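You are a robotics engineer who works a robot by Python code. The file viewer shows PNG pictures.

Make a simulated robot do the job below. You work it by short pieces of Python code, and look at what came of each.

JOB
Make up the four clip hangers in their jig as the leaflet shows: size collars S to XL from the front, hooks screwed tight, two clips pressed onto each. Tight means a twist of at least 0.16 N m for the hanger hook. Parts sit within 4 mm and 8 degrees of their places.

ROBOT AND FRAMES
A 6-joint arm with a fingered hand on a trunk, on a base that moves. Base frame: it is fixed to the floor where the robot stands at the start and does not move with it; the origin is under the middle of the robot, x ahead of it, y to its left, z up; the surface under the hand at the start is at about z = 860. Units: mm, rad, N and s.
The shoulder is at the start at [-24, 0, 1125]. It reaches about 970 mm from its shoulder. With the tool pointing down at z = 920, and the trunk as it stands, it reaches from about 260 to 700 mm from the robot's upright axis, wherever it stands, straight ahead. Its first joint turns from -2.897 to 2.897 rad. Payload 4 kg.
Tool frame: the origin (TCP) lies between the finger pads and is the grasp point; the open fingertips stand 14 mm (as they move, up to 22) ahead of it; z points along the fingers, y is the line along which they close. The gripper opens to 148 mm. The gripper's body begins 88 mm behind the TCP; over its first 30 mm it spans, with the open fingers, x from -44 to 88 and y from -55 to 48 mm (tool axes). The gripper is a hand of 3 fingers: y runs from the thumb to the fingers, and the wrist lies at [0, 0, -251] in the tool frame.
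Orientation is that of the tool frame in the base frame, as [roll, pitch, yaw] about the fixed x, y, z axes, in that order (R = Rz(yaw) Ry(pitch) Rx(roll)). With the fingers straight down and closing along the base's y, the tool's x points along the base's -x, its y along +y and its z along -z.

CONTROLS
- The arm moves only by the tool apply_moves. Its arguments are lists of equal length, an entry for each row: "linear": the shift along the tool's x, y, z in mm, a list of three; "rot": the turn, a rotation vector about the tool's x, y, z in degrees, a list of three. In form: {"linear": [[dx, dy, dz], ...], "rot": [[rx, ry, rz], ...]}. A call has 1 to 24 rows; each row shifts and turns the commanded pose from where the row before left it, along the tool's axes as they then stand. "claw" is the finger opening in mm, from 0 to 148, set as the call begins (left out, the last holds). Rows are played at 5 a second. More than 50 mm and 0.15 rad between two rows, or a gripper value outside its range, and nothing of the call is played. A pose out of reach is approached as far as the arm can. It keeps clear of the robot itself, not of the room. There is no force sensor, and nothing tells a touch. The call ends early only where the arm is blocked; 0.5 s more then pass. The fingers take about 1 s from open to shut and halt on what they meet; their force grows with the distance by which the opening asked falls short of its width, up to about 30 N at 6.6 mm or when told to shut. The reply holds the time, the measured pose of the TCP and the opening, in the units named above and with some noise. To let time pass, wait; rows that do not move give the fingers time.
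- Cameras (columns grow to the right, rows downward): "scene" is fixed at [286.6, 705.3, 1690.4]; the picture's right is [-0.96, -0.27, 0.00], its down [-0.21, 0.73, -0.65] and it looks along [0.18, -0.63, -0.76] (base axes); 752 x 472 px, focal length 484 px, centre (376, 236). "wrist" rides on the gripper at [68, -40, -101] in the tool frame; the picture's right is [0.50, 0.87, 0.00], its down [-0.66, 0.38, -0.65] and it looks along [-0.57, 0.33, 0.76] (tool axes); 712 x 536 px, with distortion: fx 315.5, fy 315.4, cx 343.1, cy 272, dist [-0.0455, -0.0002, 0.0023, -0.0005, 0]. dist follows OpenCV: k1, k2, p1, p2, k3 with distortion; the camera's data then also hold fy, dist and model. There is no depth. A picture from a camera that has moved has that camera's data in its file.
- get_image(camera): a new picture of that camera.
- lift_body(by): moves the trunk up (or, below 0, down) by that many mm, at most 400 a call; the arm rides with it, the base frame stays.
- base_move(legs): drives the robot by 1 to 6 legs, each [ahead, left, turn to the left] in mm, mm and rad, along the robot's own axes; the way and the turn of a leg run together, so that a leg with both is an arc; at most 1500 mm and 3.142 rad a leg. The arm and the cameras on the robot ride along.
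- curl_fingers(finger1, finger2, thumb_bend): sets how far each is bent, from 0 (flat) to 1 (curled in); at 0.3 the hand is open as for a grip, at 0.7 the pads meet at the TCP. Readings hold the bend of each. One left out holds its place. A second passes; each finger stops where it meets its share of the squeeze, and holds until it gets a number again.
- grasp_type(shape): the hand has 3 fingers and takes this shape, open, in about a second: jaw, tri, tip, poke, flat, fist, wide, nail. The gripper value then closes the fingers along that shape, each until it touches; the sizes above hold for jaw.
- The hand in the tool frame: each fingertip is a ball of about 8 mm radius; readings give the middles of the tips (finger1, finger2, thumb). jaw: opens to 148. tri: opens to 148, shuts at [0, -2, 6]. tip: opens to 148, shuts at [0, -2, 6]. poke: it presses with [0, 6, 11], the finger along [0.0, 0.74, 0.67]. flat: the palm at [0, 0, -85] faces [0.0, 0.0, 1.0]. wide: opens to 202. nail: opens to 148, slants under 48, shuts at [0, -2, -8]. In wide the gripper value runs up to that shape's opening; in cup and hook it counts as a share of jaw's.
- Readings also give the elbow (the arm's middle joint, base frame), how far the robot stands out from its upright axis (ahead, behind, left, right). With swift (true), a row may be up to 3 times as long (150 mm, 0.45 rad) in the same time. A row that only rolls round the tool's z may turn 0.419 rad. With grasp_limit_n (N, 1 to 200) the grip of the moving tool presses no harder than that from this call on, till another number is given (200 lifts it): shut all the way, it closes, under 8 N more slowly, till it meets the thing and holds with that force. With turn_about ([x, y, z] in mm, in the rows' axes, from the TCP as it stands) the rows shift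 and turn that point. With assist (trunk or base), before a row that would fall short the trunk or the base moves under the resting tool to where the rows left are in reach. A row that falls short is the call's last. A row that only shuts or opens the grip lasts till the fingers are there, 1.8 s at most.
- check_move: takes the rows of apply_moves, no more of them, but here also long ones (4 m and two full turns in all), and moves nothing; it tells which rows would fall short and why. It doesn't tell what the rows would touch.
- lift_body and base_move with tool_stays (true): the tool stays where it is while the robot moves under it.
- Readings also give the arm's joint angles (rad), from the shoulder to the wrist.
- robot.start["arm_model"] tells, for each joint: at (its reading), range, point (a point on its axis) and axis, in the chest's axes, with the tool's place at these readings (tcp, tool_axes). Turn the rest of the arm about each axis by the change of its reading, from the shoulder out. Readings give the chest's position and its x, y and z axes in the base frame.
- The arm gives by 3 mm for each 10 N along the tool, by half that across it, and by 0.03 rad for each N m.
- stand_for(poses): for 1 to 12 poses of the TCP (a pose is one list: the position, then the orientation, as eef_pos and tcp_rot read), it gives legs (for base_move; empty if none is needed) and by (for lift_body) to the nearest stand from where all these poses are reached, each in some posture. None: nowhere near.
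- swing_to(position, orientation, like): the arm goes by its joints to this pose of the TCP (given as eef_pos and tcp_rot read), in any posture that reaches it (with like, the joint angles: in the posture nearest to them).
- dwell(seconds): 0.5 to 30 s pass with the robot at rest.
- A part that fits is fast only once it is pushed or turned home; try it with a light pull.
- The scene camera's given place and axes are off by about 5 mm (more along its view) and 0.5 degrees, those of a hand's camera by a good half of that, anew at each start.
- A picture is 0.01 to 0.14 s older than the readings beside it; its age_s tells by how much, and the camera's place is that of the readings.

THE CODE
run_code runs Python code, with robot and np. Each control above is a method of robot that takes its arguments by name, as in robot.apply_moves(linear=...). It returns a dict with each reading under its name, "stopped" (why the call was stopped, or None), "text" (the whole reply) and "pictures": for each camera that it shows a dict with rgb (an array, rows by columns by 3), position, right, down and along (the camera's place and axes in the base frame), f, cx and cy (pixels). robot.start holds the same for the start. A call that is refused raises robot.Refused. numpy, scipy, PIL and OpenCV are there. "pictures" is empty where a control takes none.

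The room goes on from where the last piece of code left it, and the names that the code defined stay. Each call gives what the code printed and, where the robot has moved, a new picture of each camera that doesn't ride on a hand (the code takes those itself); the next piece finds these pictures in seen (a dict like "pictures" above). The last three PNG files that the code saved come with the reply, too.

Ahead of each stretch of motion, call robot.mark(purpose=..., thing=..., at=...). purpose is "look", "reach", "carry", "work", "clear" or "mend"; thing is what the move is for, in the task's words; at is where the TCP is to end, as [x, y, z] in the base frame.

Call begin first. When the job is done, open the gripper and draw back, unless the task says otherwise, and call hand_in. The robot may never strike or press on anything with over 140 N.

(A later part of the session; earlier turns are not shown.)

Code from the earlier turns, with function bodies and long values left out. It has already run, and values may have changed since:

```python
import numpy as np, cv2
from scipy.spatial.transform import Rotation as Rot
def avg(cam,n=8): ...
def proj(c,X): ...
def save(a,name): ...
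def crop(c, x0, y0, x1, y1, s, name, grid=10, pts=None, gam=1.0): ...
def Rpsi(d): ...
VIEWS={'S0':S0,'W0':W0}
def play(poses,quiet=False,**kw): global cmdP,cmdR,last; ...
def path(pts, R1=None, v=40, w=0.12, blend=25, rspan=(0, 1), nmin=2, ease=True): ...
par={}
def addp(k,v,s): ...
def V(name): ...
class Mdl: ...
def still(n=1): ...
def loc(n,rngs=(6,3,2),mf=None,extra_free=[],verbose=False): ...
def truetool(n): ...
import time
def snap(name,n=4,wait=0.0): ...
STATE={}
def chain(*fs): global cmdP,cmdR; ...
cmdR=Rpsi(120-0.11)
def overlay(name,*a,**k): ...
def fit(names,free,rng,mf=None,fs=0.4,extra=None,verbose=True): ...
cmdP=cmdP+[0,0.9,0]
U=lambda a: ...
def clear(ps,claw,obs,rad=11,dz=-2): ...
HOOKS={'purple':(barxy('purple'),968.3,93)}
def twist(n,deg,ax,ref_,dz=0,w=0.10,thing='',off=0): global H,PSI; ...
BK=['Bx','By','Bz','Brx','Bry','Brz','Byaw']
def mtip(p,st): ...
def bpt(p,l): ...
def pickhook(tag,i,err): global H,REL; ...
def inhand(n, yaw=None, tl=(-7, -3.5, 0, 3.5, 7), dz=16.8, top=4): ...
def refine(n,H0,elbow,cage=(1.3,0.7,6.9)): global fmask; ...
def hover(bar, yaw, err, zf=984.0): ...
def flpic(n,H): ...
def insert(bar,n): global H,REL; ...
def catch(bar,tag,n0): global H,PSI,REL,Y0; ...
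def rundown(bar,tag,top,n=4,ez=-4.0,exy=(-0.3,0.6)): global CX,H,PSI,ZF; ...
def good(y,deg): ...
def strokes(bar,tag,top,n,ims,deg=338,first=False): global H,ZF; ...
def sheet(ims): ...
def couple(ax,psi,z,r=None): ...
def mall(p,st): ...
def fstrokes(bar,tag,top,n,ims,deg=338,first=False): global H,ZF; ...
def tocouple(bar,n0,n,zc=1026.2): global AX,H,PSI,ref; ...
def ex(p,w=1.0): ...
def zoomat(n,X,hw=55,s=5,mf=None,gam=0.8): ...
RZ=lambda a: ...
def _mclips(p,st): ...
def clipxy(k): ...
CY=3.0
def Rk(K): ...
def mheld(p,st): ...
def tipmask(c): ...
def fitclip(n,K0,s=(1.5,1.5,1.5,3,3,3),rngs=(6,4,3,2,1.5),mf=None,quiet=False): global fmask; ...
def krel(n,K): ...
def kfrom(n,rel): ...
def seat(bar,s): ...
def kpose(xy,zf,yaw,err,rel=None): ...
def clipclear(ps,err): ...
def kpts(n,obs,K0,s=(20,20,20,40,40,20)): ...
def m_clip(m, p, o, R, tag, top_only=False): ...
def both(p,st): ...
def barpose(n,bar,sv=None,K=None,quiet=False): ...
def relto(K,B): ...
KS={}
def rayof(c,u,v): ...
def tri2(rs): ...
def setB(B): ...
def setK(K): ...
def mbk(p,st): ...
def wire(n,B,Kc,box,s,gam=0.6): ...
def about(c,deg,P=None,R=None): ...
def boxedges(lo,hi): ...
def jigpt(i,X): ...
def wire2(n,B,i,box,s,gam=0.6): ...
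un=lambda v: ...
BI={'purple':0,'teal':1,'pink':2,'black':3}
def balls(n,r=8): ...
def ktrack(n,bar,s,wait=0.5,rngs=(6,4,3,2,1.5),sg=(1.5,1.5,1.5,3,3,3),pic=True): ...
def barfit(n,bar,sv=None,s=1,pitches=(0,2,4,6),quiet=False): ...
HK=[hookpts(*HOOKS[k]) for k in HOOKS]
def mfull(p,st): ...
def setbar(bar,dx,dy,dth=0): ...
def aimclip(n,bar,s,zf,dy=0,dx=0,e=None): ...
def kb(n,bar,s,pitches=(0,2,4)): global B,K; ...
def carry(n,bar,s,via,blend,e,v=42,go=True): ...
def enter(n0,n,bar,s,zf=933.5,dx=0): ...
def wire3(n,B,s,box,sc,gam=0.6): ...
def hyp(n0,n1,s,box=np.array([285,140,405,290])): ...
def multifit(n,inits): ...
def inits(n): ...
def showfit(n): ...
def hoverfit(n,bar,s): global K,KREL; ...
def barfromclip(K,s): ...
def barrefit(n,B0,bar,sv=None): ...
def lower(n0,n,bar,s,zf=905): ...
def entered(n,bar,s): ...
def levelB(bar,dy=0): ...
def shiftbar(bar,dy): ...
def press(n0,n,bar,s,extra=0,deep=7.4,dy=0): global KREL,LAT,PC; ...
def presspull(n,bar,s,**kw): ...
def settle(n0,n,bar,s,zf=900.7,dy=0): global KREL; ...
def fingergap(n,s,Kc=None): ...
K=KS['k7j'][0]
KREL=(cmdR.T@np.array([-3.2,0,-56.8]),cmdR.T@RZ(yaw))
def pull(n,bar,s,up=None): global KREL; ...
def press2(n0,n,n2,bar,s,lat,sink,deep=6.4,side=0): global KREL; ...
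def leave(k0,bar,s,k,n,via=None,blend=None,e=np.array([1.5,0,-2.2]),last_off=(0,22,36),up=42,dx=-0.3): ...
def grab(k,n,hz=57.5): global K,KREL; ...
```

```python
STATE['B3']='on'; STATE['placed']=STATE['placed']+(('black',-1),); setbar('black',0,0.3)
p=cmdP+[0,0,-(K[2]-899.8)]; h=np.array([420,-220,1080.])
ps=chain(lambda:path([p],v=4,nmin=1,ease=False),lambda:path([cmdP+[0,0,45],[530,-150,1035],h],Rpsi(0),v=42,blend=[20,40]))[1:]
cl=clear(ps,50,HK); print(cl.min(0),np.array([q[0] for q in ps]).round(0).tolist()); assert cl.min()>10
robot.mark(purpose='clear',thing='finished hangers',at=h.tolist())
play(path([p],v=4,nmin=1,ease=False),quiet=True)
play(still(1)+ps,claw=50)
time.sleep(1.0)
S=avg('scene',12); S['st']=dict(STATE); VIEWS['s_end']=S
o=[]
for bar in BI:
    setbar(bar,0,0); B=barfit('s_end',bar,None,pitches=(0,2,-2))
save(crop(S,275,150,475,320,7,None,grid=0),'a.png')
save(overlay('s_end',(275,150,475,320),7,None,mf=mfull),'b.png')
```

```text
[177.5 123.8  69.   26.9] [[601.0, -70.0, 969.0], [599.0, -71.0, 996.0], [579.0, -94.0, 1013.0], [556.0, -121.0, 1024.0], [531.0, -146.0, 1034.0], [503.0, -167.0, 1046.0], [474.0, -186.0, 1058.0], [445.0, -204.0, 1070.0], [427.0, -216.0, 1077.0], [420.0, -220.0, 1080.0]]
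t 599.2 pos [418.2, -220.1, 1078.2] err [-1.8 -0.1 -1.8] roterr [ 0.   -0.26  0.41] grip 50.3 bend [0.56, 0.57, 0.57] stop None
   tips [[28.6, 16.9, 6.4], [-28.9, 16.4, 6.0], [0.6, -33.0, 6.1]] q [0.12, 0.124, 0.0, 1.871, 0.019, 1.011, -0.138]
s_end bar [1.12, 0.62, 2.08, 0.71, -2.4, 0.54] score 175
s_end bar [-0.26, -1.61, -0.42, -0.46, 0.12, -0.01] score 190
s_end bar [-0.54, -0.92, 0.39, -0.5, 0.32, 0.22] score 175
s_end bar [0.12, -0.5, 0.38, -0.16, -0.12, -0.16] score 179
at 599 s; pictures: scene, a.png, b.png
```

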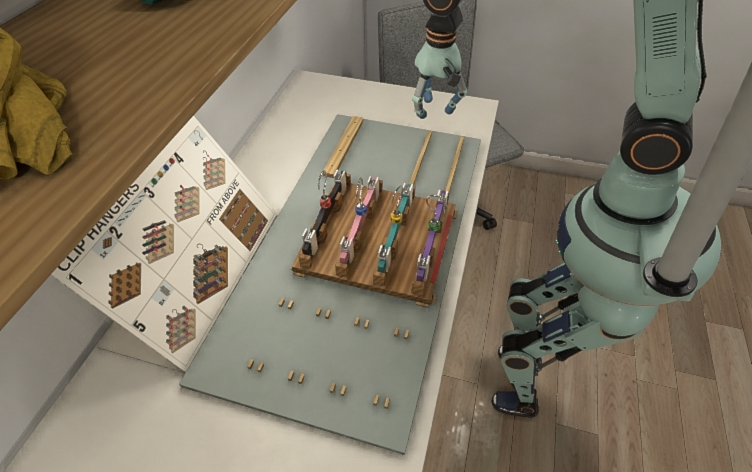

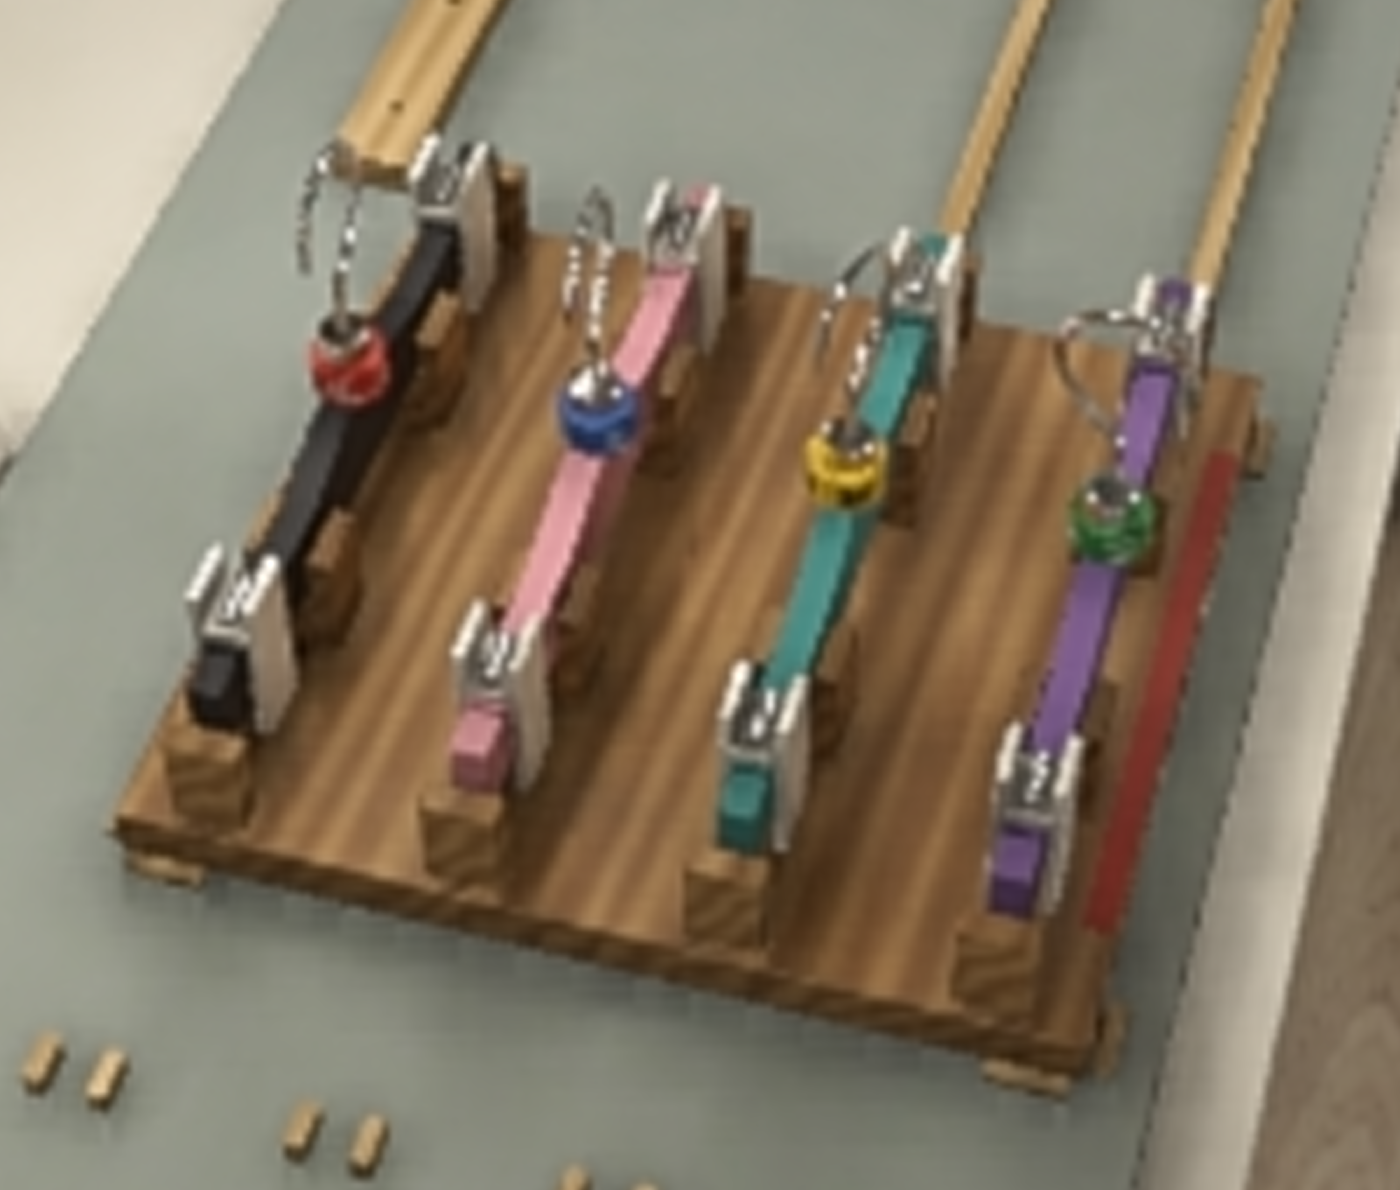

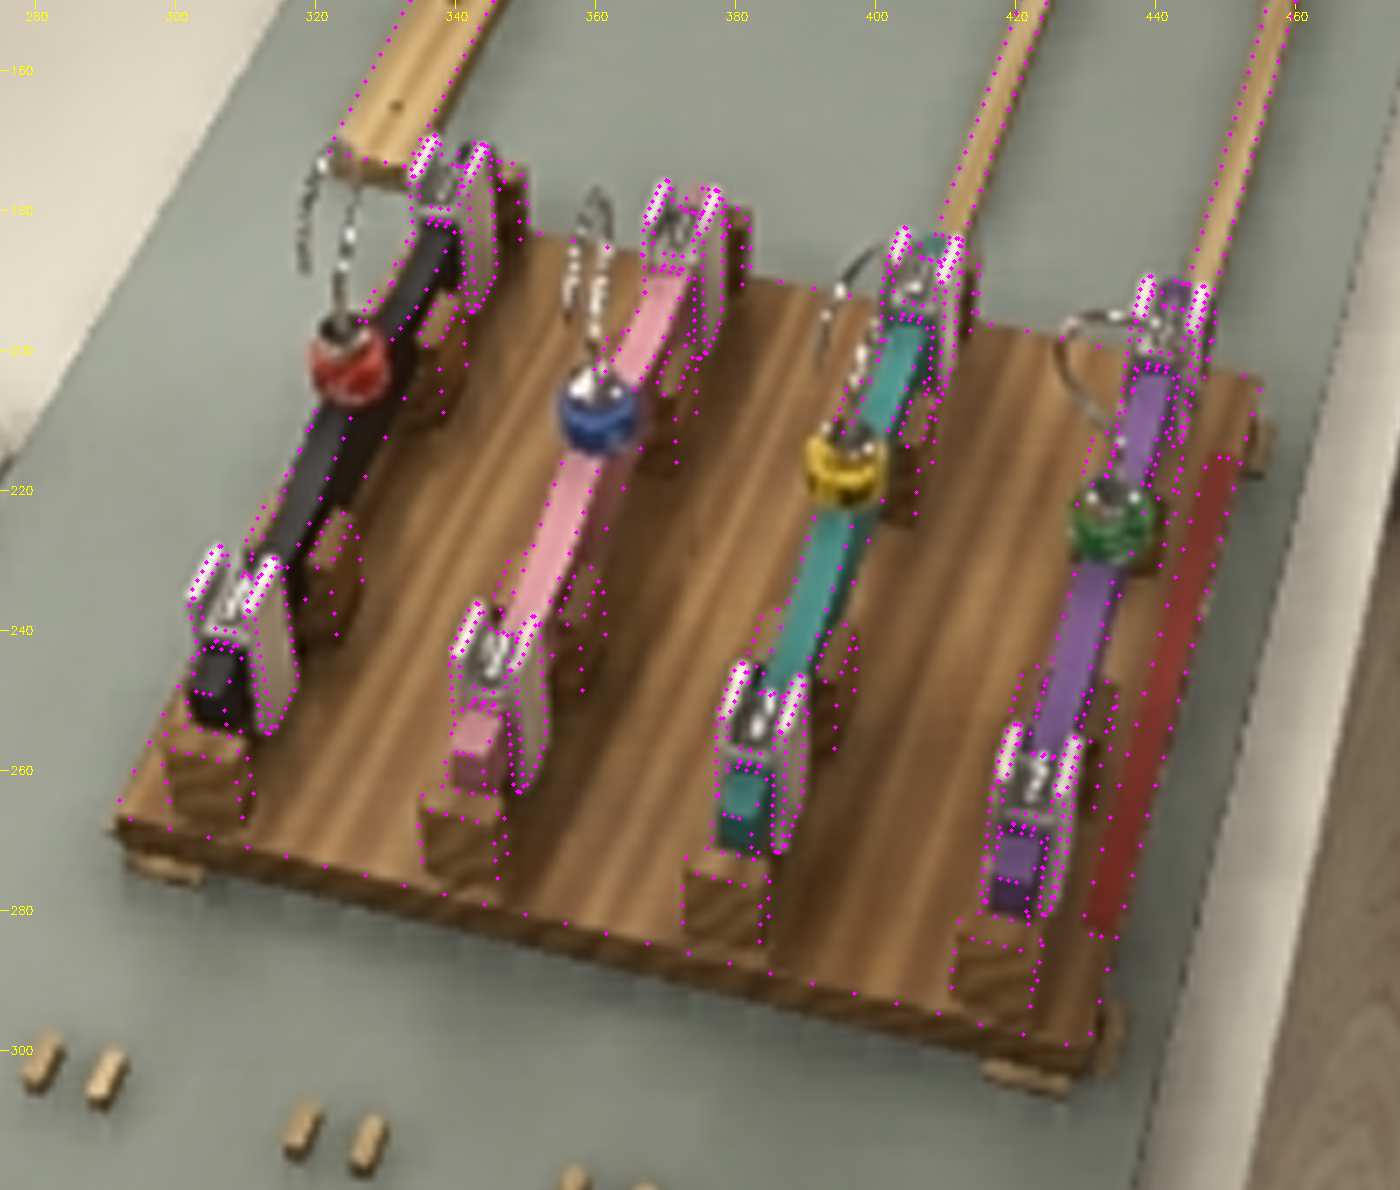

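```python
def mhang(p,st):
    a=mtip(p,st); B_=np.array([p[k] for k in BK[:6]]); m=Mdl()
    for s in (-1,1): m_clip(m,p,B_[:3]+Rk(B_)@[0,s*95,-13.6],Rk(B_),'placed')
    h=m.done(); a.P=np.vstack([a.P,h.P]); a.T=np.vstack([a.T,h.T]); a.tag=np.r_[a.tag,h.tag]; a.occ=a.occ+h.occ; return a
for bar in BI:
    B0=levelB(bar)
    for k,v,s_ in zip(BK,np.r_[B0,HOOKS[bar][2]+0.5],[1,1.5,2,2,3,0.5,5]): addp(k,v,s_)
    for rng in (2.5,1.5,1): fit(['s_end'],BK[:6],rng,mf=mhang,verbose=False)
    print(bar,'dx dy dz pitch lean yaw',(np.array([par[k] for k in BK[:6]])-B0).round(1).tolist())
c=V('s_end'); P=np.vstack([proj(c,h[::3]) for h in HK])
save(np.vstack([crop(VIEWS['s_end'],305,160,460,232,9,None,grid=0),crop(VIEWS['s_end'],305,160,460,232,9,None,grid=0,pts=P)]),'a.png')
first=robot.start['pictures']['scene']['rgb']
save(np.vstack([first,np.clip(VIEWS['s_end']['rgb'],0,255).astype(np.uint8)]),'b.png')
```

```text
purple dx dy dz pitch lean yaw [-0.7, -0.7, -0.1, -0.0, 0.5, 0.0]
teal dx dy dz pitch lean yaw [-0.2, -1.0, -0.2, -0.3, 0.1, 0.1]
pink dx dy dz pitch lean yaw [-0.7, -1.0, 0.3, -0.4, 0.5, 0.2]
black dx dy dz pitch lean yaw [0.1, 0.0, 0.4, -0.1, -0.1, -0.1]
at 599 s; pictures: a.png, b.png
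```

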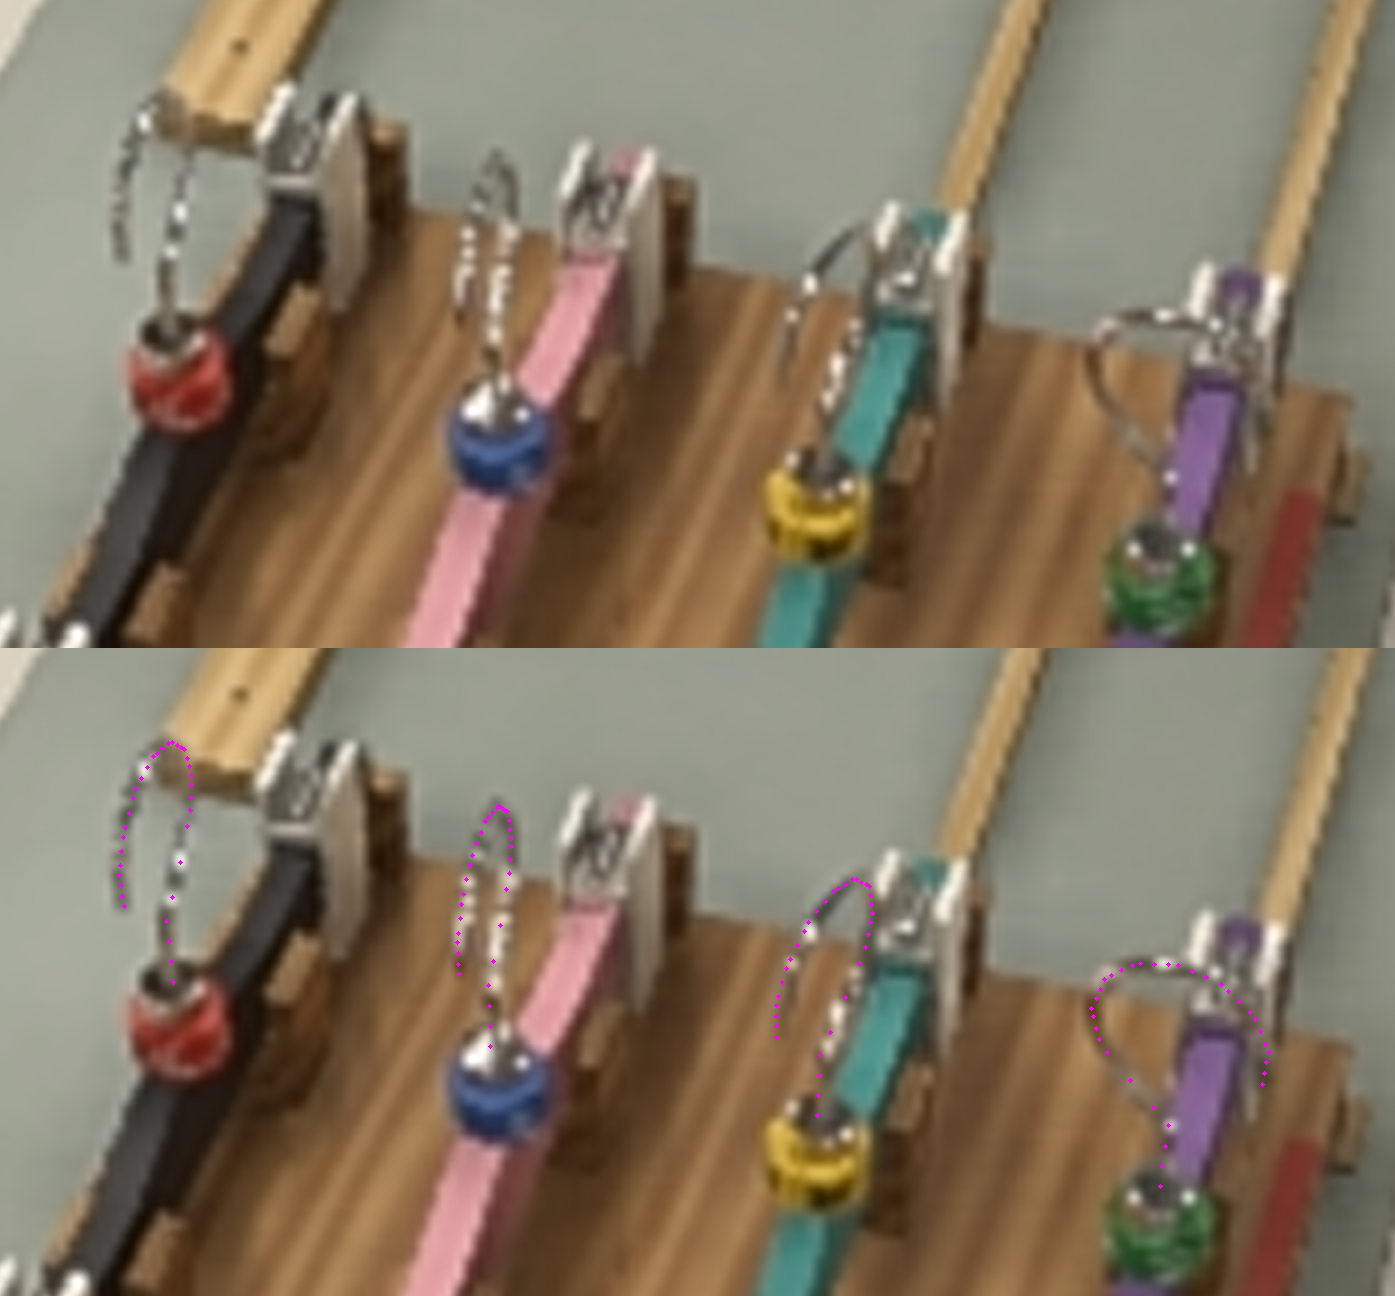

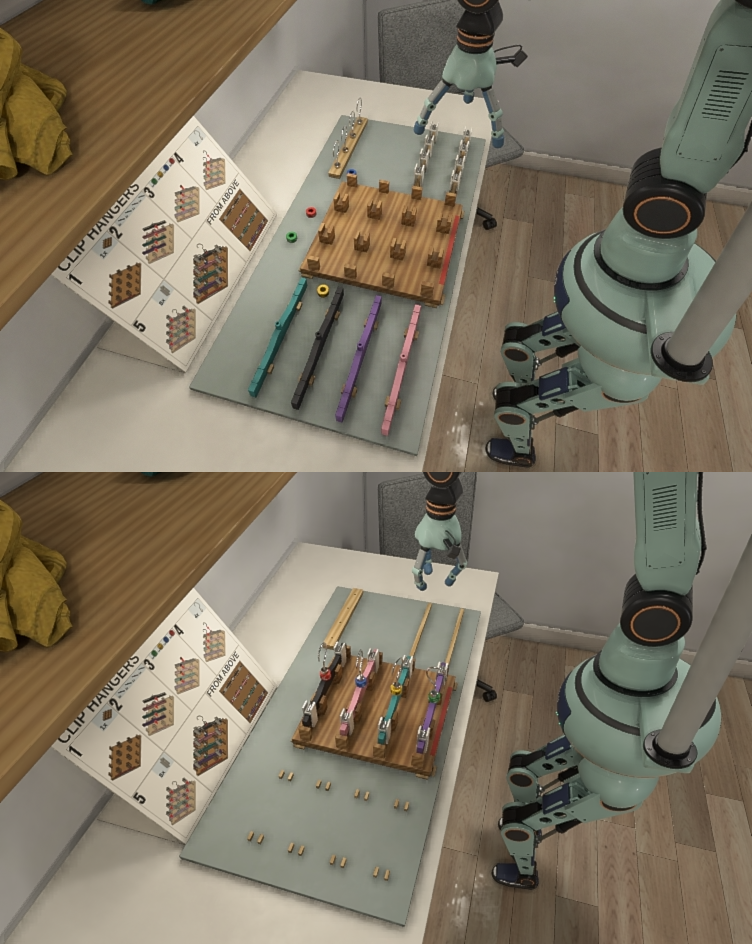

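Request:
hand_in()

```text
Handed in.
```

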